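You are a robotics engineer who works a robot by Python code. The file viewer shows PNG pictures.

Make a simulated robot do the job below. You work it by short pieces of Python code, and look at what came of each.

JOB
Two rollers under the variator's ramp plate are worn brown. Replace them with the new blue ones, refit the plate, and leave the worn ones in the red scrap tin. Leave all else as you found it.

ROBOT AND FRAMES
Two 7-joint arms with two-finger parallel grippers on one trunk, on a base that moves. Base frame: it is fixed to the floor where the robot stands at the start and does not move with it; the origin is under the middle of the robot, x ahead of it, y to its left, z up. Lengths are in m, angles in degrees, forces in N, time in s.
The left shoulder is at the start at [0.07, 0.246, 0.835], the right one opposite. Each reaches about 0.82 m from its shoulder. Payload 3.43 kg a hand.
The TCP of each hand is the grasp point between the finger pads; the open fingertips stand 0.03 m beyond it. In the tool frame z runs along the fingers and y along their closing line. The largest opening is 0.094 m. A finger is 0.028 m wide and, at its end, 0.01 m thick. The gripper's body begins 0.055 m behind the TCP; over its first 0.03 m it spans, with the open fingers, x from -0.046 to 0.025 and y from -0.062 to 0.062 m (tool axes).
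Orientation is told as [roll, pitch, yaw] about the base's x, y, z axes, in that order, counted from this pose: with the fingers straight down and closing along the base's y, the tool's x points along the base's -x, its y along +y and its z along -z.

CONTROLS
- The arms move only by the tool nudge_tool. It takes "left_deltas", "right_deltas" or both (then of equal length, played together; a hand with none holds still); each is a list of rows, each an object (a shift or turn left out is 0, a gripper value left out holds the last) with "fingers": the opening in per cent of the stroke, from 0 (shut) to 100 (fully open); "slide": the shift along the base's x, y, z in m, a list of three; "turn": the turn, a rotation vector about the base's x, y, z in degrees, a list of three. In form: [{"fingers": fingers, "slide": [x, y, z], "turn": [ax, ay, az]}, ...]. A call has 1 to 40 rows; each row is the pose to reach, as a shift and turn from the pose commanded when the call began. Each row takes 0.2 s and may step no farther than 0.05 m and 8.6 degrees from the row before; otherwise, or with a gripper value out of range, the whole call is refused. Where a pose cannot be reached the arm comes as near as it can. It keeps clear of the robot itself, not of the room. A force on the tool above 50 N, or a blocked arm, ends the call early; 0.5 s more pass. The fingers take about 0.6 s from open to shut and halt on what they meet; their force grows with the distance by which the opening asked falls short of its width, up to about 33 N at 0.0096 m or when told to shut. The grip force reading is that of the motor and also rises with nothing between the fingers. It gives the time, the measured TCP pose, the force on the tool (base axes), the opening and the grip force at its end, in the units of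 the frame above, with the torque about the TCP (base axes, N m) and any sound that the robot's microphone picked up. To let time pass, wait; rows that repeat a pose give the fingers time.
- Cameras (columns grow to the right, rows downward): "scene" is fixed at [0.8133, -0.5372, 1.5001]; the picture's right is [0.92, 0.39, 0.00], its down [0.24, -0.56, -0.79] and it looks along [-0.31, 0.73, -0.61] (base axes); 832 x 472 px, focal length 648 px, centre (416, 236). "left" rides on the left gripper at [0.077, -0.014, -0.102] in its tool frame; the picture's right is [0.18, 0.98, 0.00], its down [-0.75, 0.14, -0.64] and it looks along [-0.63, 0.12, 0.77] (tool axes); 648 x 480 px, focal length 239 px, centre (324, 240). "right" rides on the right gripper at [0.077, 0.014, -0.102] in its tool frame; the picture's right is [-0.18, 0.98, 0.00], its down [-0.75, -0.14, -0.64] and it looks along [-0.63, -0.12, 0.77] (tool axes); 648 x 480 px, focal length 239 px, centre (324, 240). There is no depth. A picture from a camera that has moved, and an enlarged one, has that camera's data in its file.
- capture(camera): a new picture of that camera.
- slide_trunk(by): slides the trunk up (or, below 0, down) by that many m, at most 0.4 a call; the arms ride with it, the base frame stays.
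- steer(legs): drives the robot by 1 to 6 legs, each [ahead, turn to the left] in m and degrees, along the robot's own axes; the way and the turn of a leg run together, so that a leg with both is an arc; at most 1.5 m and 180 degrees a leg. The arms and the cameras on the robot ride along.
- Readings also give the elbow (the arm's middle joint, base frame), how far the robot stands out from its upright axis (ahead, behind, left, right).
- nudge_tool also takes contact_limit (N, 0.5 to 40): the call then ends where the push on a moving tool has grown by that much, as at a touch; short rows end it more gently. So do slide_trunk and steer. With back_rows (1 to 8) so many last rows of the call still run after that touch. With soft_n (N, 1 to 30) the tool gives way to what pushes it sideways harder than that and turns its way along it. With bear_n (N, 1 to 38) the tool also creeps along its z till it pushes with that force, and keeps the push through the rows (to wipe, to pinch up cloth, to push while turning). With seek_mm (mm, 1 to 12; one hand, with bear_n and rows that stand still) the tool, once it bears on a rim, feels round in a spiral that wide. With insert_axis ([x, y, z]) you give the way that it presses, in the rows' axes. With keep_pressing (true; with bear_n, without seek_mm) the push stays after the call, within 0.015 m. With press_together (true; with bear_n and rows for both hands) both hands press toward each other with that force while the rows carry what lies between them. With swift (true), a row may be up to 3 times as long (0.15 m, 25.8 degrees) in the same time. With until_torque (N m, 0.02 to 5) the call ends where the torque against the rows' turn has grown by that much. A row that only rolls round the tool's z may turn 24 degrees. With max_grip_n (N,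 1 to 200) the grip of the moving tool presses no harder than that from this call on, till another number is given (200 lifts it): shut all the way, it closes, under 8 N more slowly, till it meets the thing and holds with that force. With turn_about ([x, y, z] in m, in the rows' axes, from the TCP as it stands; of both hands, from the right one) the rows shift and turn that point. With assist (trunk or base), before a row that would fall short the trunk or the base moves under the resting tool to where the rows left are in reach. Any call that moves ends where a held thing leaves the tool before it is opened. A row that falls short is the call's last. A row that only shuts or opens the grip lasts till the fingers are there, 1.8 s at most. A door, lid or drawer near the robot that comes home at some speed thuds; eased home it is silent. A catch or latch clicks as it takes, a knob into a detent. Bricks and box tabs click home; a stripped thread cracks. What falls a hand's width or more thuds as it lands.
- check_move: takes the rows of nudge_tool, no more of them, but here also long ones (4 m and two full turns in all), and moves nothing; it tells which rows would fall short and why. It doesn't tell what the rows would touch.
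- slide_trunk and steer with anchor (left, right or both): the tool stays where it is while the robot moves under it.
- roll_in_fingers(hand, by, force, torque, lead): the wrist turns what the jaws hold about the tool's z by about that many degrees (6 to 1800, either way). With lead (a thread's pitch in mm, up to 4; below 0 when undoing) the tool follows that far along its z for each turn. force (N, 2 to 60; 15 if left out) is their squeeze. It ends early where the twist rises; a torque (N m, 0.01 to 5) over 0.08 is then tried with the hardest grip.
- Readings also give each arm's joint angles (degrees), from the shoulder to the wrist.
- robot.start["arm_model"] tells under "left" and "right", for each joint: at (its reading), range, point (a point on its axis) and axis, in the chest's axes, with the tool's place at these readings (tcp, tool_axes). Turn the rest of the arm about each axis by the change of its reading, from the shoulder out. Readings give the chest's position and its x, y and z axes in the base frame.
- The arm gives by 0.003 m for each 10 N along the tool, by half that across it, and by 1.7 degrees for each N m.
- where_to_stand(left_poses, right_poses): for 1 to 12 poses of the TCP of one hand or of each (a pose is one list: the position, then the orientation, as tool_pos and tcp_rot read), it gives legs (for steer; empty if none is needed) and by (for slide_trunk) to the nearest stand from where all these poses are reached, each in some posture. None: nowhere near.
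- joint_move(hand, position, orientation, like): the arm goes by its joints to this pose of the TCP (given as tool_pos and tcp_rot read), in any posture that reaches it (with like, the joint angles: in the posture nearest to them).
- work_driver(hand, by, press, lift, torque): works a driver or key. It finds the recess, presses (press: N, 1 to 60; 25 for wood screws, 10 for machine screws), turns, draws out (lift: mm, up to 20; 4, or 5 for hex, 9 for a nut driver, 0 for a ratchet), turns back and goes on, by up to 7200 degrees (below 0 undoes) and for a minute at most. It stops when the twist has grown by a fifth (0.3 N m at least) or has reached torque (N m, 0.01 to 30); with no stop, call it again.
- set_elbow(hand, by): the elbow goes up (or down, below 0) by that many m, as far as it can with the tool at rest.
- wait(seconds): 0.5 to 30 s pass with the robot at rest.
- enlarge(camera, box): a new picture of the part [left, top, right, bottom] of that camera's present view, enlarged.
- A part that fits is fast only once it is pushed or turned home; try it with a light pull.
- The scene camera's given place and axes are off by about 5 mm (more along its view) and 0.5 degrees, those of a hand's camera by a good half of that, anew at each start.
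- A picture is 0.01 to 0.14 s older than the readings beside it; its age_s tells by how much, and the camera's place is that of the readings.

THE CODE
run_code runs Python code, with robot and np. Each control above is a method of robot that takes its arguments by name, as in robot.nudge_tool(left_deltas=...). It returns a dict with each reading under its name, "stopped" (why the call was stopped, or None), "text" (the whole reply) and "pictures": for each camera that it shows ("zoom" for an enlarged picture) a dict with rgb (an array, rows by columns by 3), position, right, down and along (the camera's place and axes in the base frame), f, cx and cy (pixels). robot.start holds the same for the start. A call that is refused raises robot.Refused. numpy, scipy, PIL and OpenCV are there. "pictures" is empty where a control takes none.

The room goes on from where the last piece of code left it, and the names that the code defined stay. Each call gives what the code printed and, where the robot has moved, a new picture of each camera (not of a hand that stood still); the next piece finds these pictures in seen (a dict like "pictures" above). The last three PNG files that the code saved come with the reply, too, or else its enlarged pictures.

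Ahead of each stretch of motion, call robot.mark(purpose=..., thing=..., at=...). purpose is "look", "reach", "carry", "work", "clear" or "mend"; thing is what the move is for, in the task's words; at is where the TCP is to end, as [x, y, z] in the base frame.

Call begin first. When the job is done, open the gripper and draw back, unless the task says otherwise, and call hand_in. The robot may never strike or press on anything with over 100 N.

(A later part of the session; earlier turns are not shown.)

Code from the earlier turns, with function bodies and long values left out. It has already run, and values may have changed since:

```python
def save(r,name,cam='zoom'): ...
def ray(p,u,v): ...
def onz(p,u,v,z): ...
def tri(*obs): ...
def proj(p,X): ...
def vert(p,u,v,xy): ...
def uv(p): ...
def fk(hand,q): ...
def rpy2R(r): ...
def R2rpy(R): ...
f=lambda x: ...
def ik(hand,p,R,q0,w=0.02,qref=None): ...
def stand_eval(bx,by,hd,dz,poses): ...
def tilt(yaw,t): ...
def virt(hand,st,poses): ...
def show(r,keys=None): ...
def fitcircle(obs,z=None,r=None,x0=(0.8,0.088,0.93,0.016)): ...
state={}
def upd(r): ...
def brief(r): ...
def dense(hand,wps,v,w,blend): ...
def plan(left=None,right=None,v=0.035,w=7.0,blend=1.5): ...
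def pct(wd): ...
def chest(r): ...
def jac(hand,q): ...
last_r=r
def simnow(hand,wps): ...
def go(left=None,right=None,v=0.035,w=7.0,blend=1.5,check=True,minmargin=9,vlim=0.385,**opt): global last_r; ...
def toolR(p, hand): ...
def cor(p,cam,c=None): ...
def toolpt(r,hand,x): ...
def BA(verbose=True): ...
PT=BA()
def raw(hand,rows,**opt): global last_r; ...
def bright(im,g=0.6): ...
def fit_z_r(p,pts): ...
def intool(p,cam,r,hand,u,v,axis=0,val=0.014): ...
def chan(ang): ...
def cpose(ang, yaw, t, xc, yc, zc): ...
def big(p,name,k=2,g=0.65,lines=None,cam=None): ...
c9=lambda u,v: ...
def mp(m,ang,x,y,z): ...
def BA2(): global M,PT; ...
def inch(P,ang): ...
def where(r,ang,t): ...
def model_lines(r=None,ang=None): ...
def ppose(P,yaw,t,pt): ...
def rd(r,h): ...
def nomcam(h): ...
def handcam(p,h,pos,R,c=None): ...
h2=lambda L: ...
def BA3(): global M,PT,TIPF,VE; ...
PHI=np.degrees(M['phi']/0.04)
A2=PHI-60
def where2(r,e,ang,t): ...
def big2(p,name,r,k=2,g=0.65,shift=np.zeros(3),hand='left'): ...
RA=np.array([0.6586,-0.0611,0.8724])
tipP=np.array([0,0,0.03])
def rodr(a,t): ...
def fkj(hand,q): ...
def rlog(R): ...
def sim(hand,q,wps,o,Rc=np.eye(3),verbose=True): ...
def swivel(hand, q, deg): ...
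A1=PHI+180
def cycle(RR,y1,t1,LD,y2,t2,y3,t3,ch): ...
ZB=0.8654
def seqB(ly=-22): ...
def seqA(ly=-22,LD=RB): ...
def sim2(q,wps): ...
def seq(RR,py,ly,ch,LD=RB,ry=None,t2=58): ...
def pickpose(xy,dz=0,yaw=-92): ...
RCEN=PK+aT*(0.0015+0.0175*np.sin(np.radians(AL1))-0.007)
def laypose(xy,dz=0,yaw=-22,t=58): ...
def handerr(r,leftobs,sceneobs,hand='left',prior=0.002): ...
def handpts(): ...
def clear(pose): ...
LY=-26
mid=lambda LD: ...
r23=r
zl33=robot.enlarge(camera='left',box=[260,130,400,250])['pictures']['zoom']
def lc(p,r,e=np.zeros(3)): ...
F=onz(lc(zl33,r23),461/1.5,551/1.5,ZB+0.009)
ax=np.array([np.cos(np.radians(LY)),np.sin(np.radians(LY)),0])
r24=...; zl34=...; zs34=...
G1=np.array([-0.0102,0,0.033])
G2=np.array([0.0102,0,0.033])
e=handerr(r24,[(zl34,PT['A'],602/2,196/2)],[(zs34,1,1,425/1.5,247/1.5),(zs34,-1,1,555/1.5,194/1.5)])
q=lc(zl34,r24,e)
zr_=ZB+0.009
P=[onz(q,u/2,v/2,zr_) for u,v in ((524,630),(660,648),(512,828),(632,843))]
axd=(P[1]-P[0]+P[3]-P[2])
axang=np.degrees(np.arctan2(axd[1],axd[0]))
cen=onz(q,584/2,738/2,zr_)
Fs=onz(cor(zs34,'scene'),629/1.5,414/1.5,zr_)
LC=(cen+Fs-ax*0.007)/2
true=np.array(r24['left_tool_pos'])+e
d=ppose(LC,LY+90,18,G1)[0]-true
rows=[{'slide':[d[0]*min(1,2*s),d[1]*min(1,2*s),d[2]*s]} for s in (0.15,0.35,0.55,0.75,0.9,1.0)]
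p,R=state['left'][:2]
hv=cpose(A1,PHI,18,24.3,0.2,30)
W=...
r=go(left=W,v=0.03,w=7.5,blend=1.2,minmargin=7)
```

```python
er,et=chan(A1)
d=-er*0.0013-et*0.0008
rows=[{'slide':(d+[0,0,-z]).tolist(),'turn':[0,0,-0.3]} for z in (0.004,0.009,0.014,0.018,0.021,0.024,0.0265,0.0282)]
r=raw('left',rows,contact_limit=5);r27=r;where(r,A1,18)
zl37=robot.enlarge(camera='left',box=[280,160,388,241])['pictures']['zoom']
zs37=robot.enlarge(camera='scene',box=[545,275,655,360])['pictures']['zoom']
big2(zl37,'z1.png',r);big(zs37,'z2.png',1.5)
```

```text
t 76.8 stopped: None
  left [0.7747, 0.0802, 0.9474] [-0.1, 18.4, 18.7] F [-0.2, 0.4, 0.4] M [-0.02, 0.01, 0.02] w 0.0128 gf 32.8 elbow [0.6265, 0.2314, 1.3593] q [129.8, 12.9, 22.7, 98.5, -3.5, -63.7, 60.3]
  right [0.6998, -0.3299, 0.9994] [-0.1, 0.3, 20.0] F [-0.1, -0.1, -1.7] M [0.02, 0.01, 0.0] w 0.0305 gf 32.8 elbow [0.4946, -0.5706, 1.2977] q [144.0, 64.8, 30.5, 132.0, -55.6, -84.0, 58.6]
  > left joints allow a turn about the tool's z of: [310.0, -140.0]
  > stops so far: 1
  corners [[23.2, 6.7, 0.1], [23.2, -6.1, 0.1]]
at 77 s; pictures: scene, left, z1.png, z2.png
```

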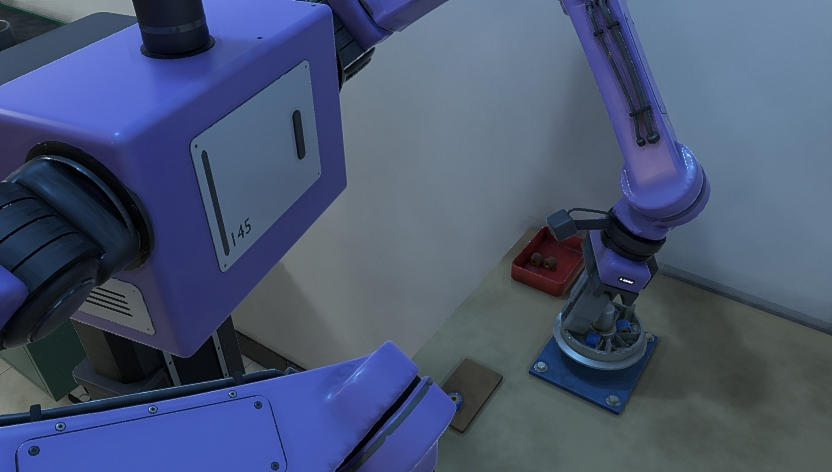

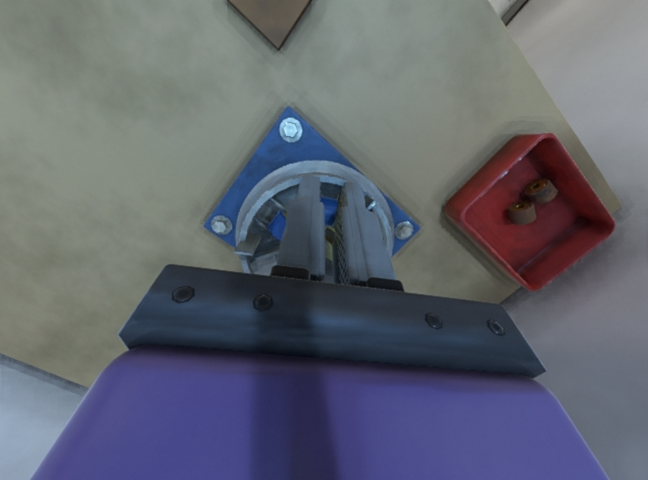

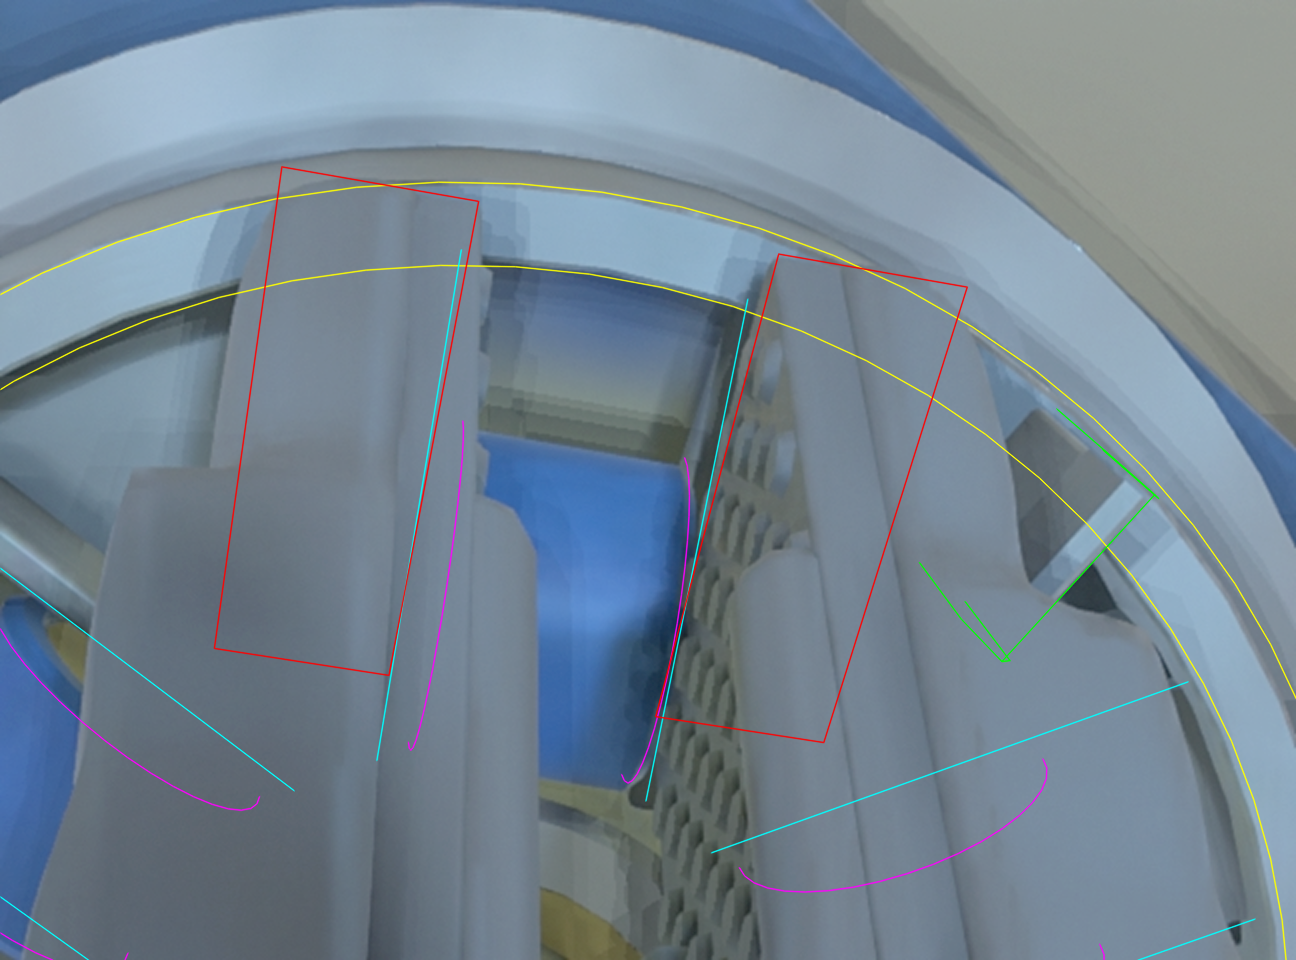

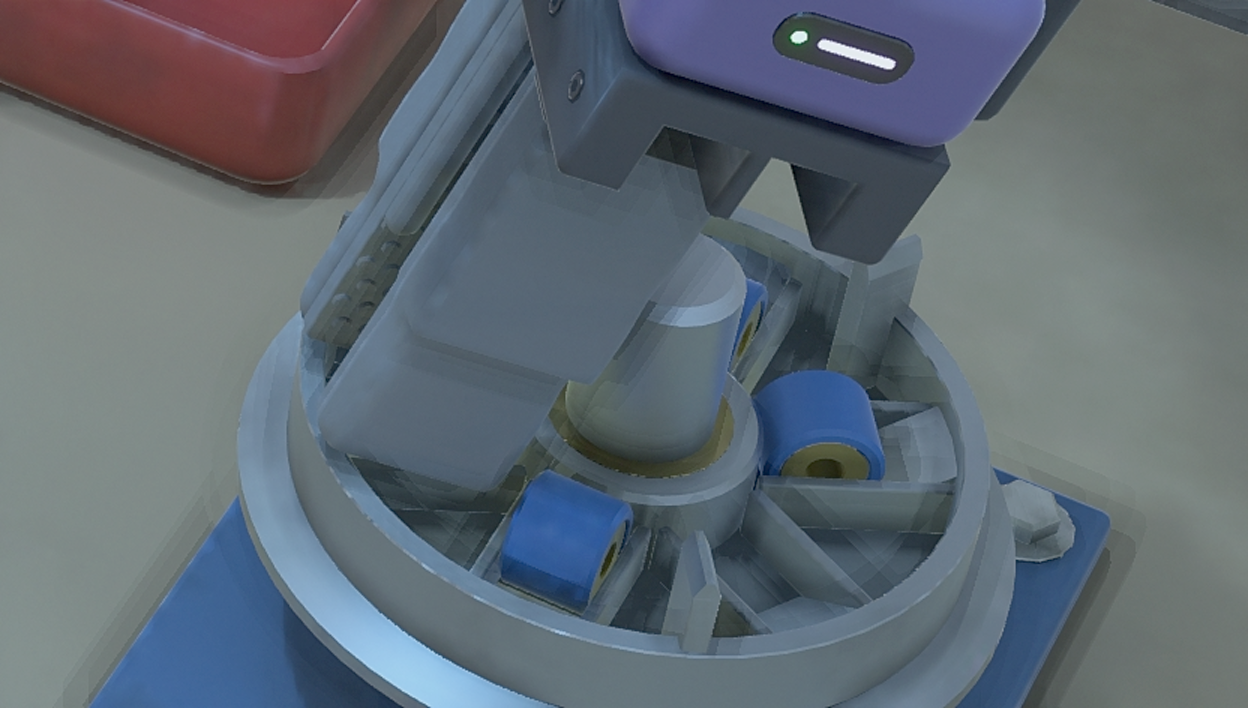

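```python
robot.mark(purpose='clear',thing='new blue roller, in its channel',at=[0.774,0.08,0.98])
d=et*0.0006
r=raw('left',[{'slide':d.tolist(),'fingers':pct(0.0168)},{'slide':d.tolist(),'fingers':pct(0.0168)}])
r=raw('left',[{'slide':[0,0,z]} for z in (0.003,0.007,0.012,0.017,0.022,0.027,0.032)],contact_limit=8);r28=r
zl38=robot.enlarge(camera='left',box=[280,150,388,231])['pictures']['zoom']
zs38=robot.enlarge(camera='scene',box=[545,275,655,360])['pictures']['zoom']
big(zl38,'z1.png',1.5);big(zs38,'z2.png',1.5,lines=model_lines(),cam='scene')
```

```text
t 77.5 stopped: None
  left [0.7765, 0.0802, 0.9494] [-0.2, 18.4, 18.7] F [0.3, -1.9, 0.4] M [-0.03, -0.05, -0.01] w 0.0167 gf 0.0 elbow [0.6265, 0.2314, 1.3593] q [129.8, 12.8, 22.8, 98.4, -3.4, -63.7, 60.3]
  right [0.6997, -0.3299, 0.9995] [-0.1, 0.3, 20.0] F [-0.9, -0.6, -1.4] M [0.01, 0.0, 0.01] w 0.0305 gf 32.8 elbow [0.4946, -0.5706, 1.2977] q [144.0, 64.7, 30.5, 132.0, -55.6, -84.0, 58.6]
  > left joints allow a turn about the tool's z of: [310.0, -140.0]
  > stops so far: 1
t 79.4 stopped: None
  left [0.7733, 0.0801, 0.9813] [-0.1, 18.4, 18.7] F [0.6, 0.4, -0.6] M [-0.02, 0.0, 0.0] w 0.0169 gf 0.1 elbow [0.6122, 0.2309, 1.3798] q [134.2, 13.4, 23.1, 99.6, -0.8, -67.7, 61.8]
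  right [0.6996, -0.33, 0.9994] [-0.1, 0.3, 20.0] F [0.5, 0.1, -1.1] M [0.0, 0.03, 0.0] w 0.0305 gf 32.7 elbow [0.4946, -0.5706, 1.2977] q [144.0, 64.7, 30.5, 132.0, -55.6, -84.0, 58.6]
  > left joints allow a turn about the tool's z of: [320.0, -140.0]
  > stops so far: 1
at 79 s; pictures: scene, left, z1.png, z2.png
```

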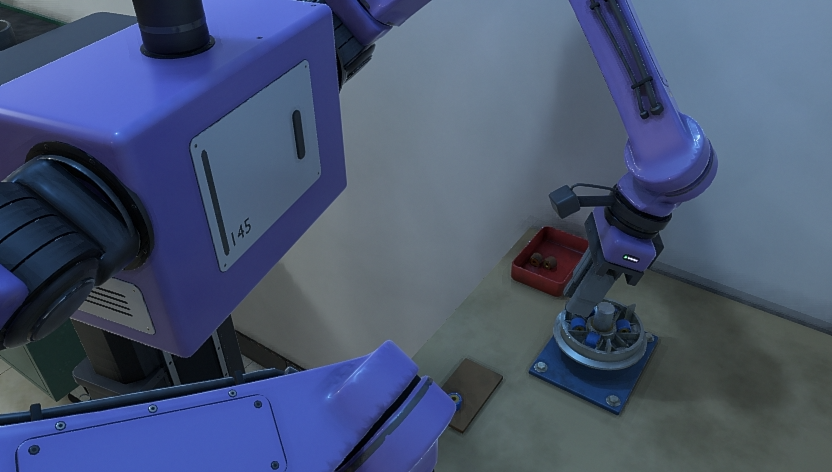

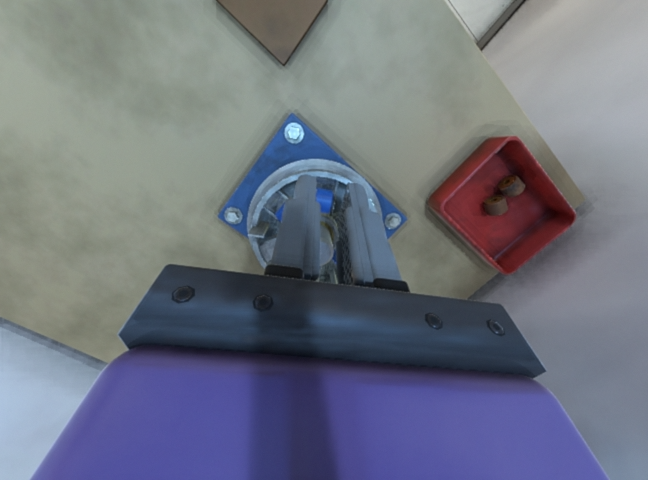

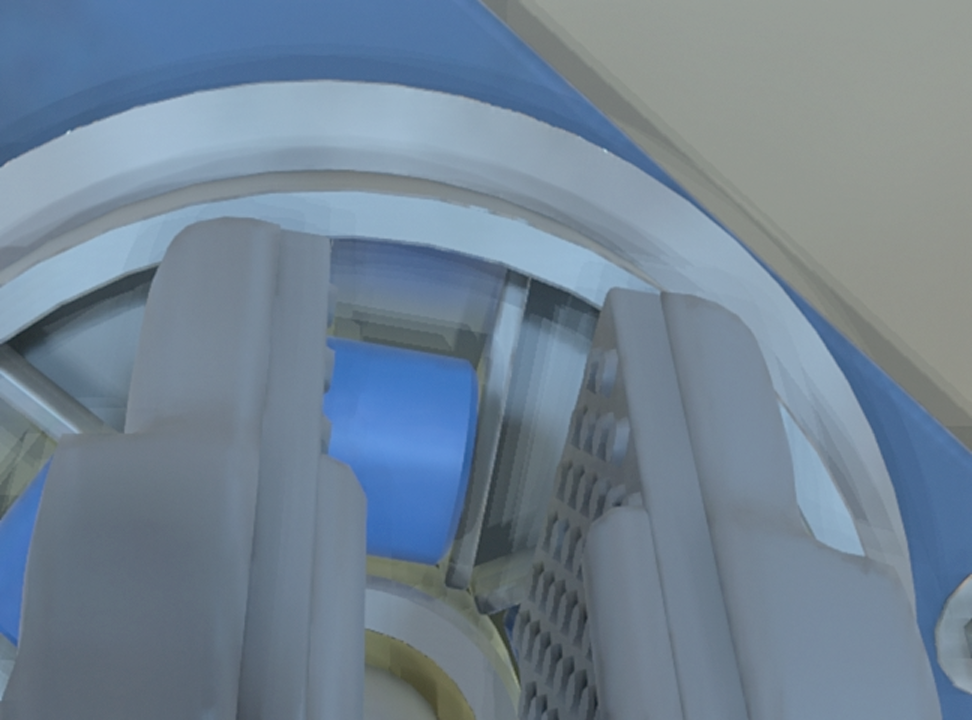

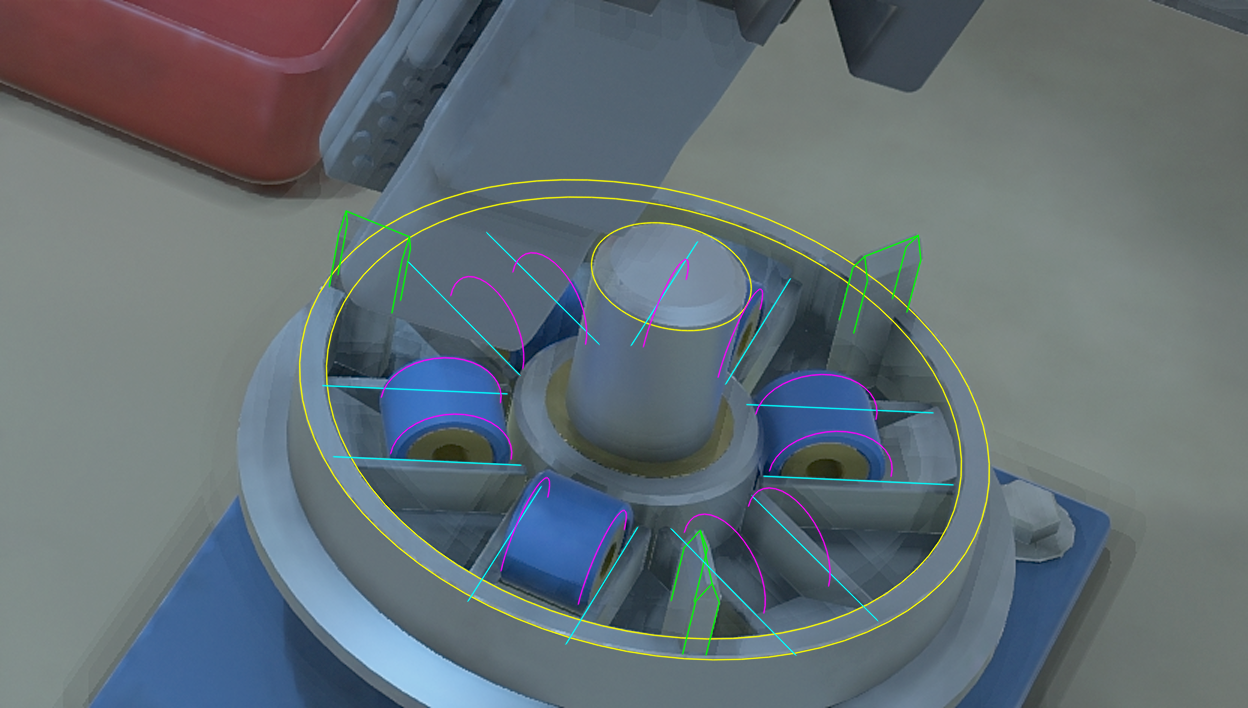

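```python
p,R=state['left'][:2]
LD2=np.array([0.666,-0.028,0])
L2_=np.r_[LD2[:2],ZB+0.009]
WA=[(*ppose([0.725,0.03,0.955],-5,14,tipP),pct(0.028)),ppose([0.675,-0.045,0.925],-55,0,tipP),pickpose(RA,0.025)]
simnow('left',WA+[pickpose(RA),pickpose(RA,0.018),mid(LD2),laypose(LD2,0.012,LY),laypose(LD2,0,LY),laypose(LD2,0.022,LY),ppose(L2_+[0,0,0.035],-60,15,G2),ppose(L2_+[0,0,0.024],LY-90,0,G2),ppose(L2_,LY-90,0,G2),ppose(L2_+[0,0,0.06],LY-80,0,G2),cpose(A2,A2,-18,24,0,55),cpose(A2,A2,-18,24,0,1)]);
```

```text
[0.732 0.029 0.984] [ 0. 14. -5.] q [137.   8.  31. 108. -10. -63.  54.] elbow [0.6 0.2 1.4] vmax 0.342 margin 31 q6min 63
   [ 0.675 -0.045  0.955] [  0.   0. -55.] q [137.   1.  42. 120. -39. -44.  33.] elbow [0.6  0.16 1.4 ] vmax 0.313 margin 24 q6min 44
   [ 0.659 -0.049  0.925] [  0. -16. -92.] q [127.  14.  41. 127. -66. -28.   4.] elbow [0.63 0.23 1.36] vmax 0.345 margin 17 q6min 28
   [ 0.659 -0.049  0.9  ] [  0. -16. -92.] q [125.  10.  38. 125. -72. -24.   6.] elbow [0.64 0.21 1.35] vmax 0.338 margin 18 q6min 24
   [ 0.659 -0.049  0.918] [  0. -16. -92.] q [127.  12.  40. 126. -68. -27.   4.] elbow [0.63 0.22 1.35] vmax 0.341 margin 18 q6min 27
   [ 0.664 -0.026  0.931] [ -0.   2. -48.] q [136.  -1.  39. 122. -41. -39.  39.] elbow [0.61 0.15 1.39] vmax 0.33 margin 18 q6min 27
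   [ 0.687 -0.038  0.907] [ -0.  58. -26.] q [ 101.  -17.   30.   64.   26. -123.   61.] elbow [0.66 0.08 1.23] vmax 0.273 margin 6 q6min 47
   [ 0.687 -0.038  0.895] [ -0.  58. -26.] q [  99.  -17.   30.   63.   25. -123.   61.] elbow [0.66 0.08 1.22] vmax 0.206 margin 6 q6min 123
   [ 0.687 -0.038  0.917] [ -0.  58. -26.] q [ 103.  -16.   31.   66.   27. -124.   62.] elbow [0.66 0.08 1.24] vmax 0.209 margin 6 q6min 123
   [ 0.675 -0.044  0.939] [  0.  15. -60.] q [128.  -4.  45. 109. -29. -65.  32.] elbow [0.63 0.14 1.36] vmax 0.258 margin 7 q6min 65
   [ 0.662 -0.037  0.931] [   0.    0. -116.] q [122.  13.  50. 122. -60. -56.  -9.] elbow [0.64 0.22 1.34] vmax 0.34 margin 20 q6min 56
   [ 0.662 -0.037  0.907] [   0.    0. -116.] q [119.  11.  48. 121. -64. -54.  -7.] elbow [0.65 0.21 1.33] vmax 0.337 margin 22 q6min 54
   [ 0.663 -0.038  0.967] [   0.    0. -106.] q [128.  14.  52. 123. -52. -59.  -2.] elbow [0.63 0.23 1.36] vmax 0.344 margin 21 q6min 55
   [0.821 0.071 1.002] [  0. -18. -41.] q [136.  31.  33. 114. -54. -42.  26.] elbow [0.59 0.31 1.37] vmax 0.423 margin 21 q6min 42
   [0.821 0.071 0.948] [  0. -18. -41.] q [130.  28.  30. 112. -62. -34.  28.] elbow [0.61 0.3  1.35] vmax 0.42 margin 31 q6min 34
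at 79 s; pictures: none, as the robot has not moved
```

```python
robot.mark(purpose='reach',thing='second new blue roller',at=pickpose(RA)[0].round(4).tolist())
r=go(left=WA,v=0.03,w=7.5,blend=1.5)
if r:
    r30=r
    zl40=robot.enlarge(camera='left',box=[260,110,400,230])['pictures']['zoom']
    zs40=robot.enlarge(camera='scene',box=[430,345,530,425])['pictures']['zoom']
    big(zl40,'z1.png',2);big(zs40,'z2.png',1.5)
```

```text
t 83.5 stopped: None
  left [0.6592, -0.0494, 0.9253] [-0.1, -16.2, -91.9] F [0.1, -0.1, 0.0] M [0.01, 0.02, 0.01] w 0.0279 gf 0.0 elbow [0.6323, 0.2305, 1.3563] q [126.9, 14.4, 41.3, 126.6, -66.2, -29.2, 3.5]
  right [0.6998, -0.3298, 0.9995] [-0.1, 0.3, 20.0] F [-0.1, 0.1, -1.2] M [0.0, -0.03, 0.06] w 0.0305 gf 33.2 elbow [0.4946, -0.5706, 1.2977] q [144.1, 64.8, 30.5, 132.0, -55.5, -84.1, 58.6]
  > left joints allow a turn about the tool's z of: [190.0, -270.0]
  > stops so far: 1
  left elbow v 0.35
at 83 s; pictures: scene, left, z1.png, z2.png
```

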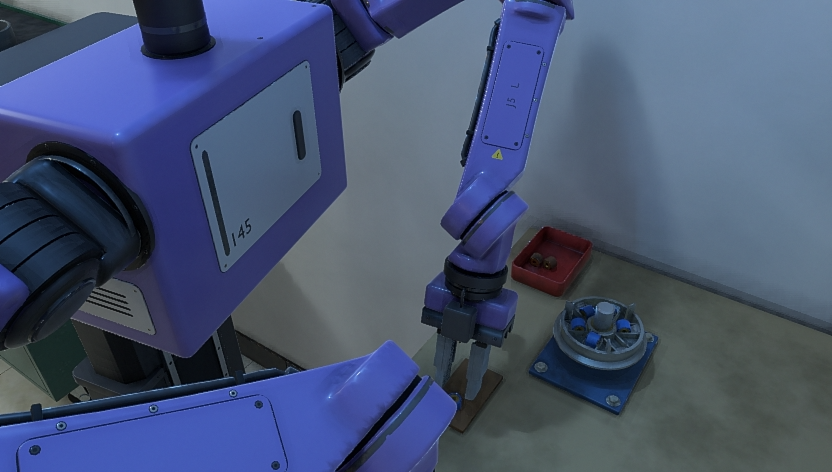

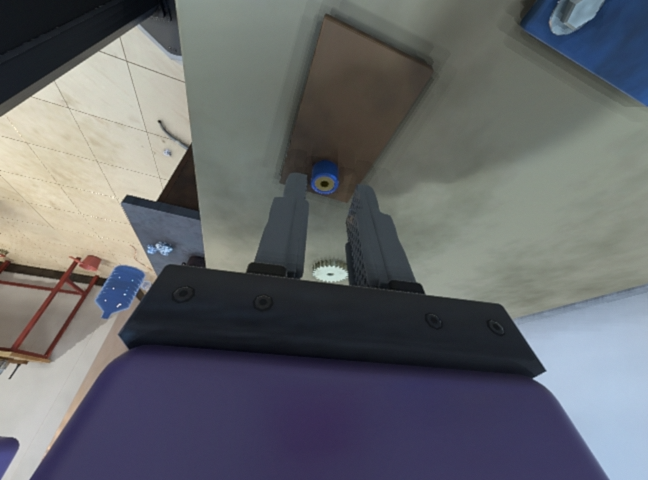

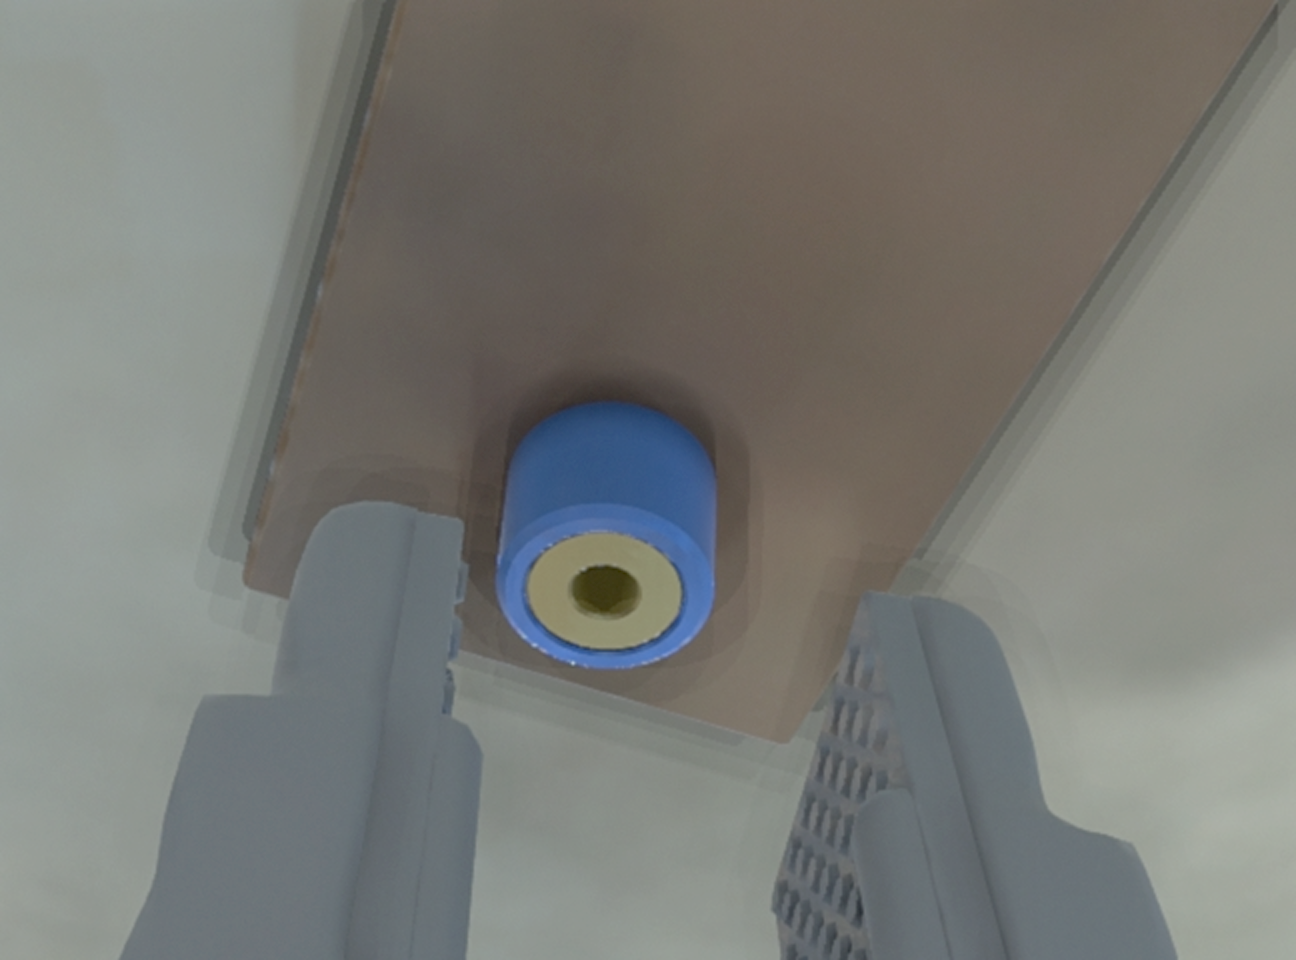

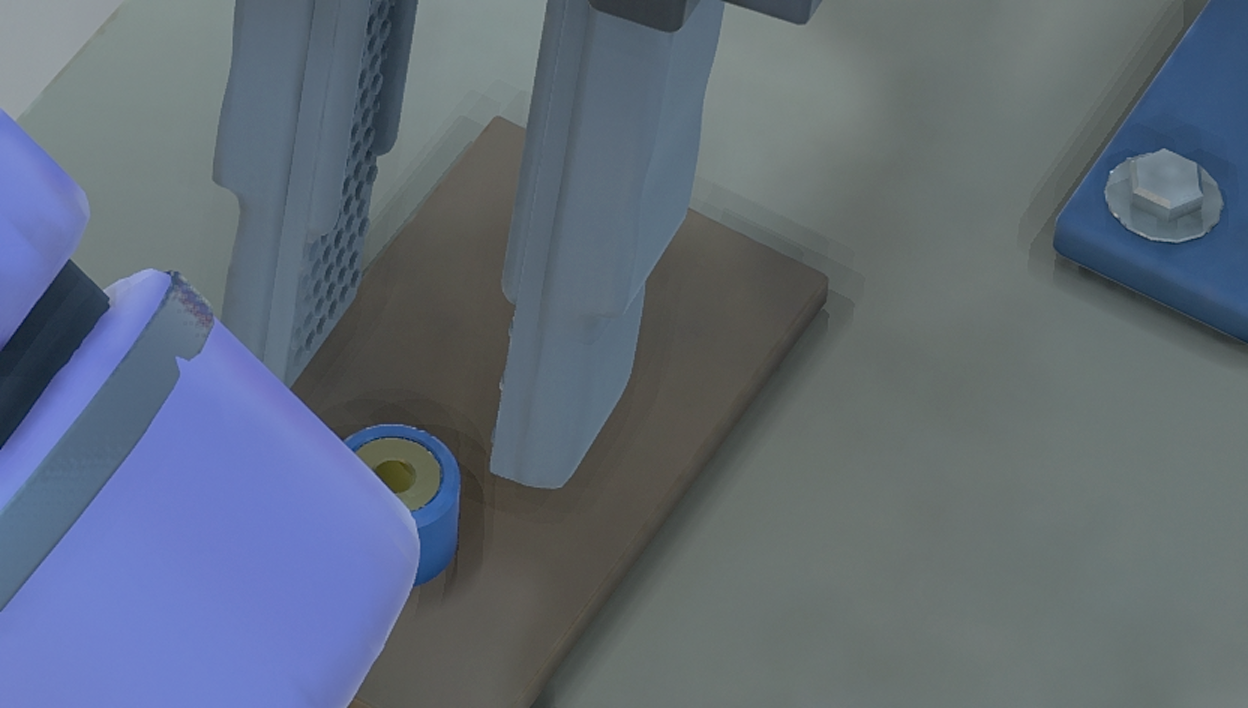

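```python
e=handerr(r30,[(zl40,PT['A'],605/2,590/2)],[(zs40,-1,1,491/1.5,472/1.5)])
d=pickpose(RA)[0]-(np.array(r30['left_tool_pos'])+e);print(d)
rows=[{'slide':[d[0]*min(1,2*s),d[1]*min(1,2*s),d[2]*s]} for s in (0.15,0.35,0.55,0.75,0.9,1.0)]
if np.abs(d[:2]).max()<0.004:
    r=raw('left',rows,contact_limit=4)
    if not r['stopped']:
        r=raw('left',[{'fingers':0},{'fingers':0}],max_grip_n=22)
    zl41=robot.enlarge(camera='left',box=[260,130,400,250])['pictures']['zoom']
    big(zl41,'z1.png',1.5)
```

```text
hand err mm [ 2.  -0.2 -0.3] res [-0.   0.  -0.2 -0.1]
[-0.00215788  0.00012045 -0.02543468]
t 85.2 stopped: None
  left [0.6583, -0.0495, 0.8983] [-0.1, -16.2, -91.7] F [0.4, 0.9, -0.6] M [-0.03, -0.02, 0.03] w 0.0279 gf 0.0 elbow [0.6385, 0.2092, 1.3478] q [124.9, 10.1, 38.2, 125.2, -72.1, -23.9, 6.7]
  right [0.6998, -0.33, 0.9994] [-0.1, 0.3, 20.0] F [-0.4, 0.2, -1.6] M [0.0, 0.03, -0.01] w 0.0305 gf 33.2 elbow [0.4946, -0.5706, 1.2977] q [144.1, 64.8, 30.5, 132.0, -55.5, -84.1, 58.6]
  > left joints allow a turn about the tool's z of: [190.0, -280.0]
  > stops so far: 1
t 86.1 stopped: None
  left [0.6587, -0.0497, 0.898] [-0.1, -16.2, -91.7] F [-0.1, 0.6, 0.7] M [-0.01, -0.01, 0.0] w 0.017 gf 19.5 elbow [0.638, 0.2131, 1.3458] q [124.8, 10.1, 38.3, 125.1, -71.9, -24.0, 6.5]
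  right [0.6997, -0.33, 0.9994] [-0.1, 0.3, 20.0] F [0.1, 0.8, -1.9] M [-0.01, 0.02, -0.01] w 0.0305 gf 33.2 elbow [0.4946, -0.5706, 1.2977] q [144.1, 64.8, 30.5, 132.0, -55.5, -84.1, 58.6]
  > left joints allow a turn about the tool's z of: [190.0, -280.0]
  > stops so far: 1
at 86 s; pictures: scene, left, z1.png
```

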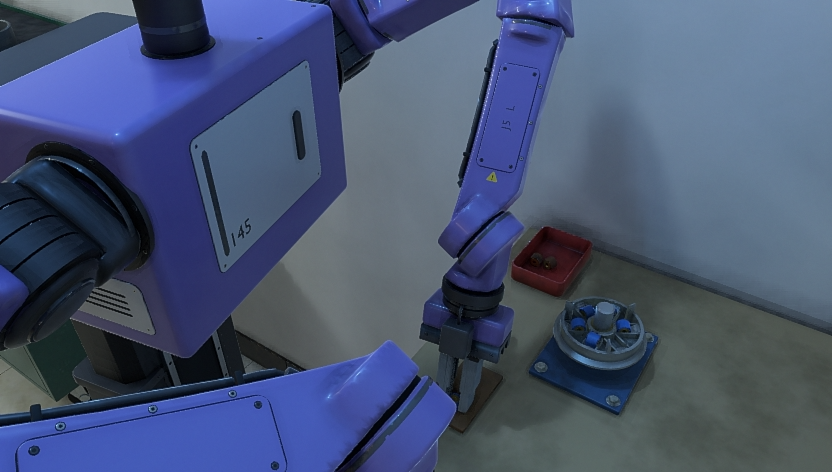

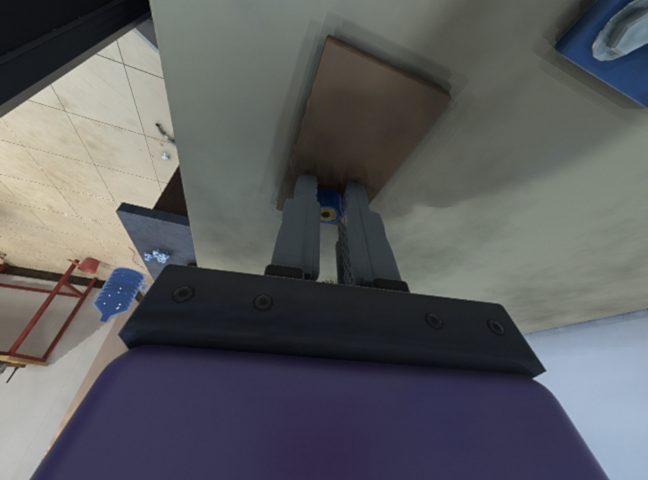

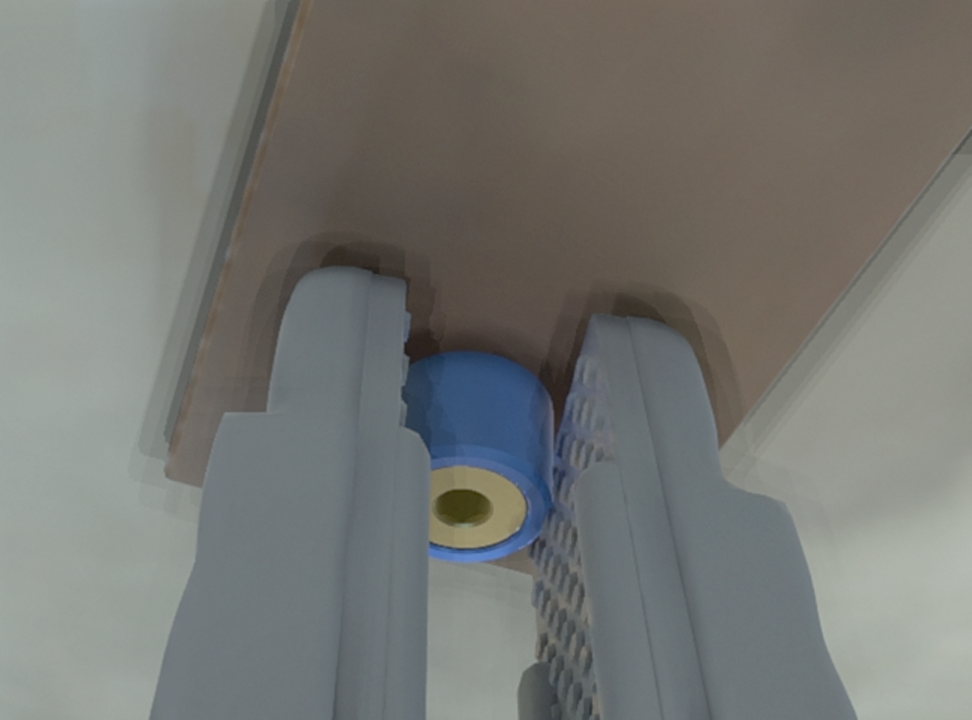

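```python
LD2=np.array([0.667,-0.018,0])
W=[(*pickpose(RA,0.016),None,0.02),mid(LD2),laypose(LD2,0.009,LY)]
simnow('left',W)
robot.mark(purpose='carry',thing='second new blue roller, onto its side',at=laypose(LD2,0,LY)[0].round(4).tolist())
r=go(left=W,v=0.03,w=7.5,blend=1.0,minmargin=7)
if r and not r['stopped']:
    r=raw('left',[{'slide':[0,0,-z]} for z in (0.003,0.0055,0.007,0.008,0.009,0.010,0.011)],contact_limit=2.5)
    print('roller centre',toolpt(r,'left',RCEN),'finger corner',toolpt(r,'left',[-0.014,0,0.03]))
```

```text
[ 0.659 -0.049  0.916] [  0. -16. -92.] q [126.  13.  40. 126. -68. -27.   4.] elbow [0.63 0.22 1.35] vmax 0.342 margin 18 q6min 27
   [ 0.665 -0.016  0.931] [ -0.   2. -48.] q [137.   1.  38. 123. -41. -39.  38.] elbow [0.6  0.16 1.39] vmax 0.332 margin 18 q6min 27
   [ 0.688 -0.028  0.904] [ -0.  58. -26.] q [ 101.  -16.   30.   65.   25. -122.   60.] elbow [0.66 0.08 1.23] vmax 0.281 margin 7 q6min 46
t 90.0 stopped: None
  left [0.6854, -0.0278, 0.9048] [-0.1, 58.1, -26.6] F [-0.5, -0.2, -0.3] M [0.02, 0.02, 0.04] w 0.017 gf 19.0 elbow [0.6672, 0.094, 1.2267] q [99.9, -13.7, 32.8, 65.7, 21.6, -122.8, 62.2]
  right [0.6998, -0.3299, 0.9992] [-0.1, 0.3, 20.0] F [1.2, 0.9, -1.3] M [0.0, -0.02, -0.01] w 0.0305 gf 33.1 elbow [0.4925, -0.5686, 1.2986] q [143.4, 64.7, 30.4, 132.0, -56.3, -83.5, 58.5]
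  > left joints allow a turn about the tool's z of: [280.0, -50.0]
  > stops so far: 1
  left elbow v 0.223
t 91.8 stopped: None
  left [0.6862, -0.0275, 0.8942] [-0.4, 57.8, -26.6] F [-0.3, -1.5, 0.9] M [-0.03, 0.0, 0.03] w 0.017 gf 19.3 elbow [0.6687, 0.0938, 1.2163] q [98.2, -14.1, 32.1, 64.2, 20.9, -122.2, 61.4]
  right [0.6997, -0.3301, 0.9994] [-0.1, 0.3, 20.0] F [0.4, 0.3, -1.5] M [0.03, 0.02, 0.02] w 0.0305 gf 32.8 elbow [0.4925, -0.5686, 1.2986] q [143.4, 64.7, 30.4, 132.0, -56.3, -83.5, 58.5]
  > left joints allow a turn about the tool's z of: [280.0, -50.0]
  > stops so far: 1
roller centre [ 0.66565838 -0.01744268  0.87544111] finger corner [ 0.67007859 -0.01966123  0.8663674 ]
at 92 s; pictures: scene, left
```

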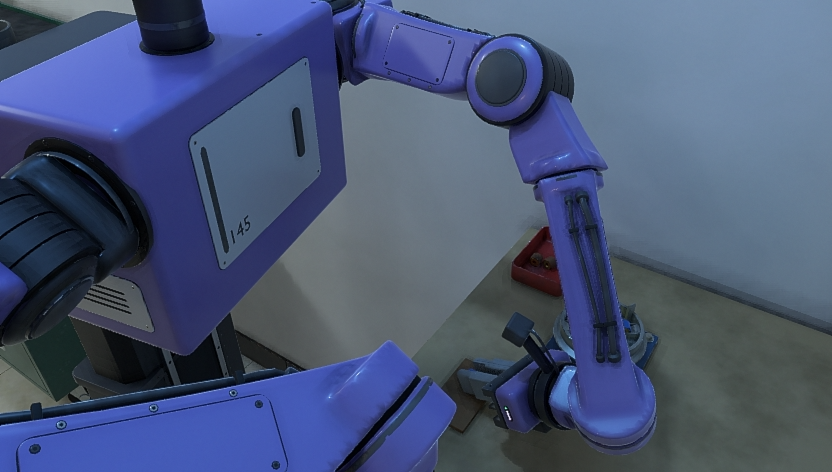

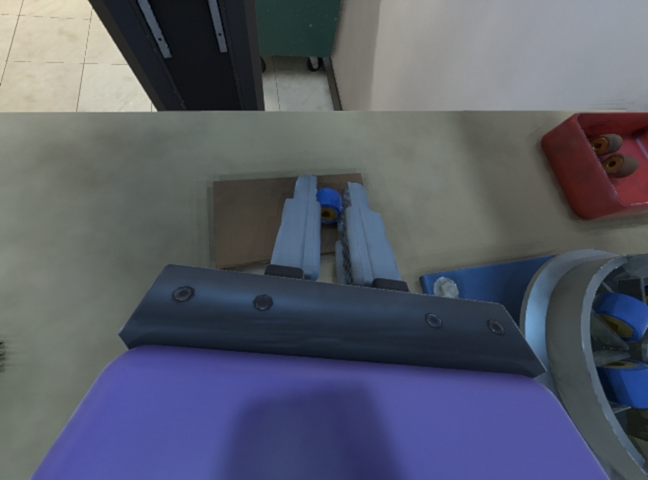

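```python
robot.mark(purpose='clear',thing='second new blue roller, laid on its side',at=[0.686,-0.0275,0.895])
r=raw('left',[{'fingers':pct(0.0225)},{'fingers':pct(0.0225)},{'fingers':pct(0.0225)}]);r33=r
zl43=robot.enlarge(camera='left',box=[260,130,400,250])['pictures']['zoom']
big(zl43,'z1.png',1.5)
```

```text
t 92.8 stopped: None
  left [0.6864, -0.0276, 0.894] [-0.4, 58.0, -26.6] F [0.9, -0.5, -0.8] M [-0.01, 0.0, 0.01] w 0.0228 gf 0.1 elbow [0.6687, 0.0938, 1.2163] q [98.1, -14.2, 32.1, 64.0, 21.0, -122.4, 61.5]
  right [0.6997, -0.3301, 0.9994] [-0.1, 0.3, 20.0] F [0.2, -0.8, -1.4] M [0.01, 0.02, 0.0] w 0.0305 gf 33.3 elbow [0.4925, -0.5686, 1.2986] q [143.4, 64.7, 30.4, 132.0, -56.3, -83.5, 58.5]
  > left joints allow a turn about the tool's z of: [280.0, -50.0]
  > stops so far: 1
at 93 s; pictures: scene, left, z1.png
```

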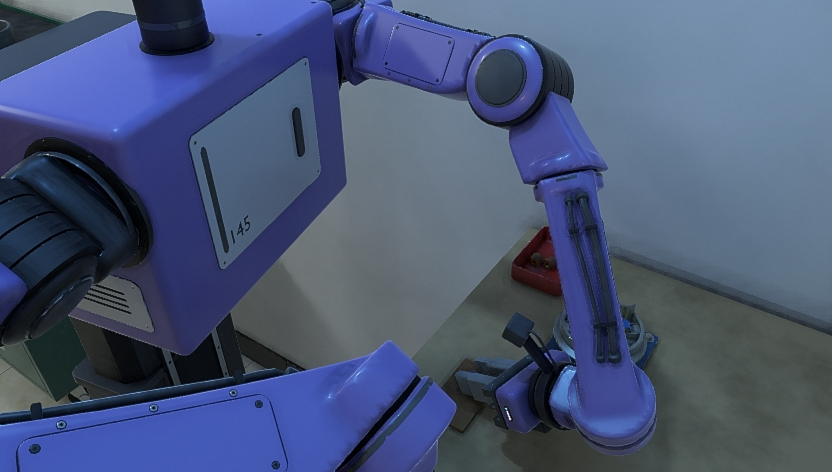

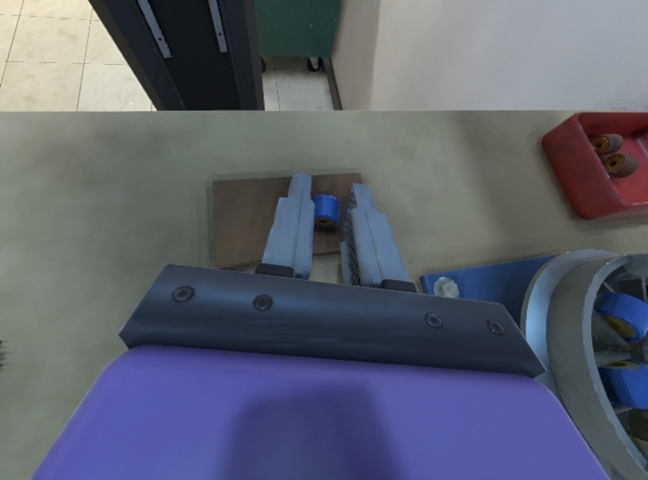

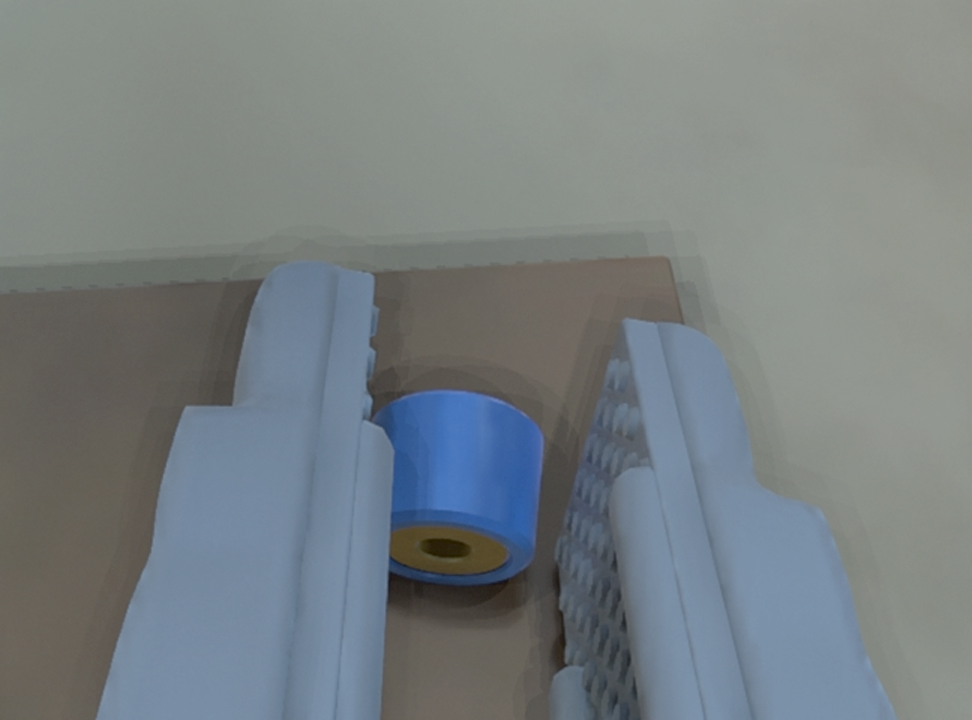

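```python
LY2=-26.6;ax=np.array([np.cos(np.radians(LY2)),np.sin(np.radians(LY2)),0])
LC=onz(lc(zl43,r33),445/1.5,548/1.5,ZB+0.009)-ax*0.007;print(LC)
p,R=state['left'][:2];o,Rc=chest(last_r)
up=(p+[0,0,0.022]-R[:,1]*0.001,R,None,0.018)
for ry,my in ((LY2-90,-60),(LY2+90,20)):
  for t3 in (-18,0,18):
    W=[up,ppose(LC+[0,0,0.035],my,25,G2),ppose(LC+[0,0,0.024],ry,t3,G2),ppose(LC,ry,t3,G2),ppose(LC+[0,0,0.06],ry,t3,G2),cpose(A2,A2,-18,24,0,55),cpose(A2,A2,-18,24,0,1)]
    q,res=sim('left',last_r['left_joint angles'],W,o,Rc,verbose=False);print(ry,t3,[(float(a),round(b)) for a,b in res])
```

```text
[ 0.66856111 -0.01982297  0.8744    ]
-116.6 -18 [(0.223, 9), (0.256, 10), (0.445, 21), (0.443, 21), (0.45, 19), (0.469, 19), (0.456, 31)]
-116.6 0 [(0.223, 9), (0.256, 10), (0.375, 20), (0.372, 22), (0.382, 20), (0.456, 20), (0.454, 31)]
-116.6 18 [(0.223, 9), (0.256, 10), (0.288, 19), (0.285, 23), (0.298, 24), (0.456, 24), (0.454, 31)]
63.4 -18 [(0.223, 9), (0.301, 12), (0.29, -17), (0.064, -21), (0.082, -19), (0.387, -12), (0.383, 31)]
63.4 0 [(0.223, 9), (0.301, 12), (0.294, 3), (0.165, 1), (0.177, 2), (0.382, 6), (0.378, 31)]
63.4 18 [(0.223, 9), (0.301, 12), (0.301, 21), (0.285, 22), (0.287, 20), (0.38, 20), (0.376, 31)]
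at 93 s; pictures: none, as the robot has not moved
```

```python
RY=LY2+90;T3=15
W=[up,(*ppose(LC+[0,0,0.036],20,30,G2),pct(0.024)),ppose(LC+[0,0,0.027],RY,T3,G2)]
print([clear(w) for w in W],clear(ppose(LC,RY,T3,G2)))
robot.mark(purpose='reach',thing='second new blue roller, by its end faces',at=ppose(LC,RY,T3,G2)[0].round(4).tolist())
r=go(left=W,v=0.03,w=7.5,blend=1.2,minmargin=7)
if r:
    r34=r
    zl44=robot.enlarge(camera='left',box=[260,110,400,230])['pictures']['zoom']
    zs44=robot.enlarge(camera='scene',box=[430,335,530,415])['pictures']['zoom']
    big(zl44,'z1.png',2);big(zs44,'z2.png',1.5)
```

```text
[(34, 44), (24, 98), (42, 112)] (25, 85)
t 96.4 stopped: None
  left [0.6759, -0.0038, 0.9311] [0.3, 15.0, 63.4] F [-0.6, 0.0, 0.4] M [0.03, 0.01, 0.02] w 0.0235 gf 0.1 elbow [0.587, 0.148, 1.4108] q [142.2, -3.3, 23.6, 123.5, 14.8, -25.6, 83.1]
  right [0.6996, -0.3303, 0.9993] [-0.1, 0.3, 20.0] F [0.3, 0.3, -1.7] M [-0.03, -0.01, -0.01] w 0.0305 gf 32.8 elbow [0.4913, -0.5664, 1.294] q [144.0, 64.7, 30.5, 132.0, -55.6, -84.0, 58.6]
  > left joints allow a turn about the tool's z of: [330.0, -80.0]
  > stops so far: 1
  left elbow v 0.26
at 96 s; pictures: scene, left, z1.png, z2.png
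```

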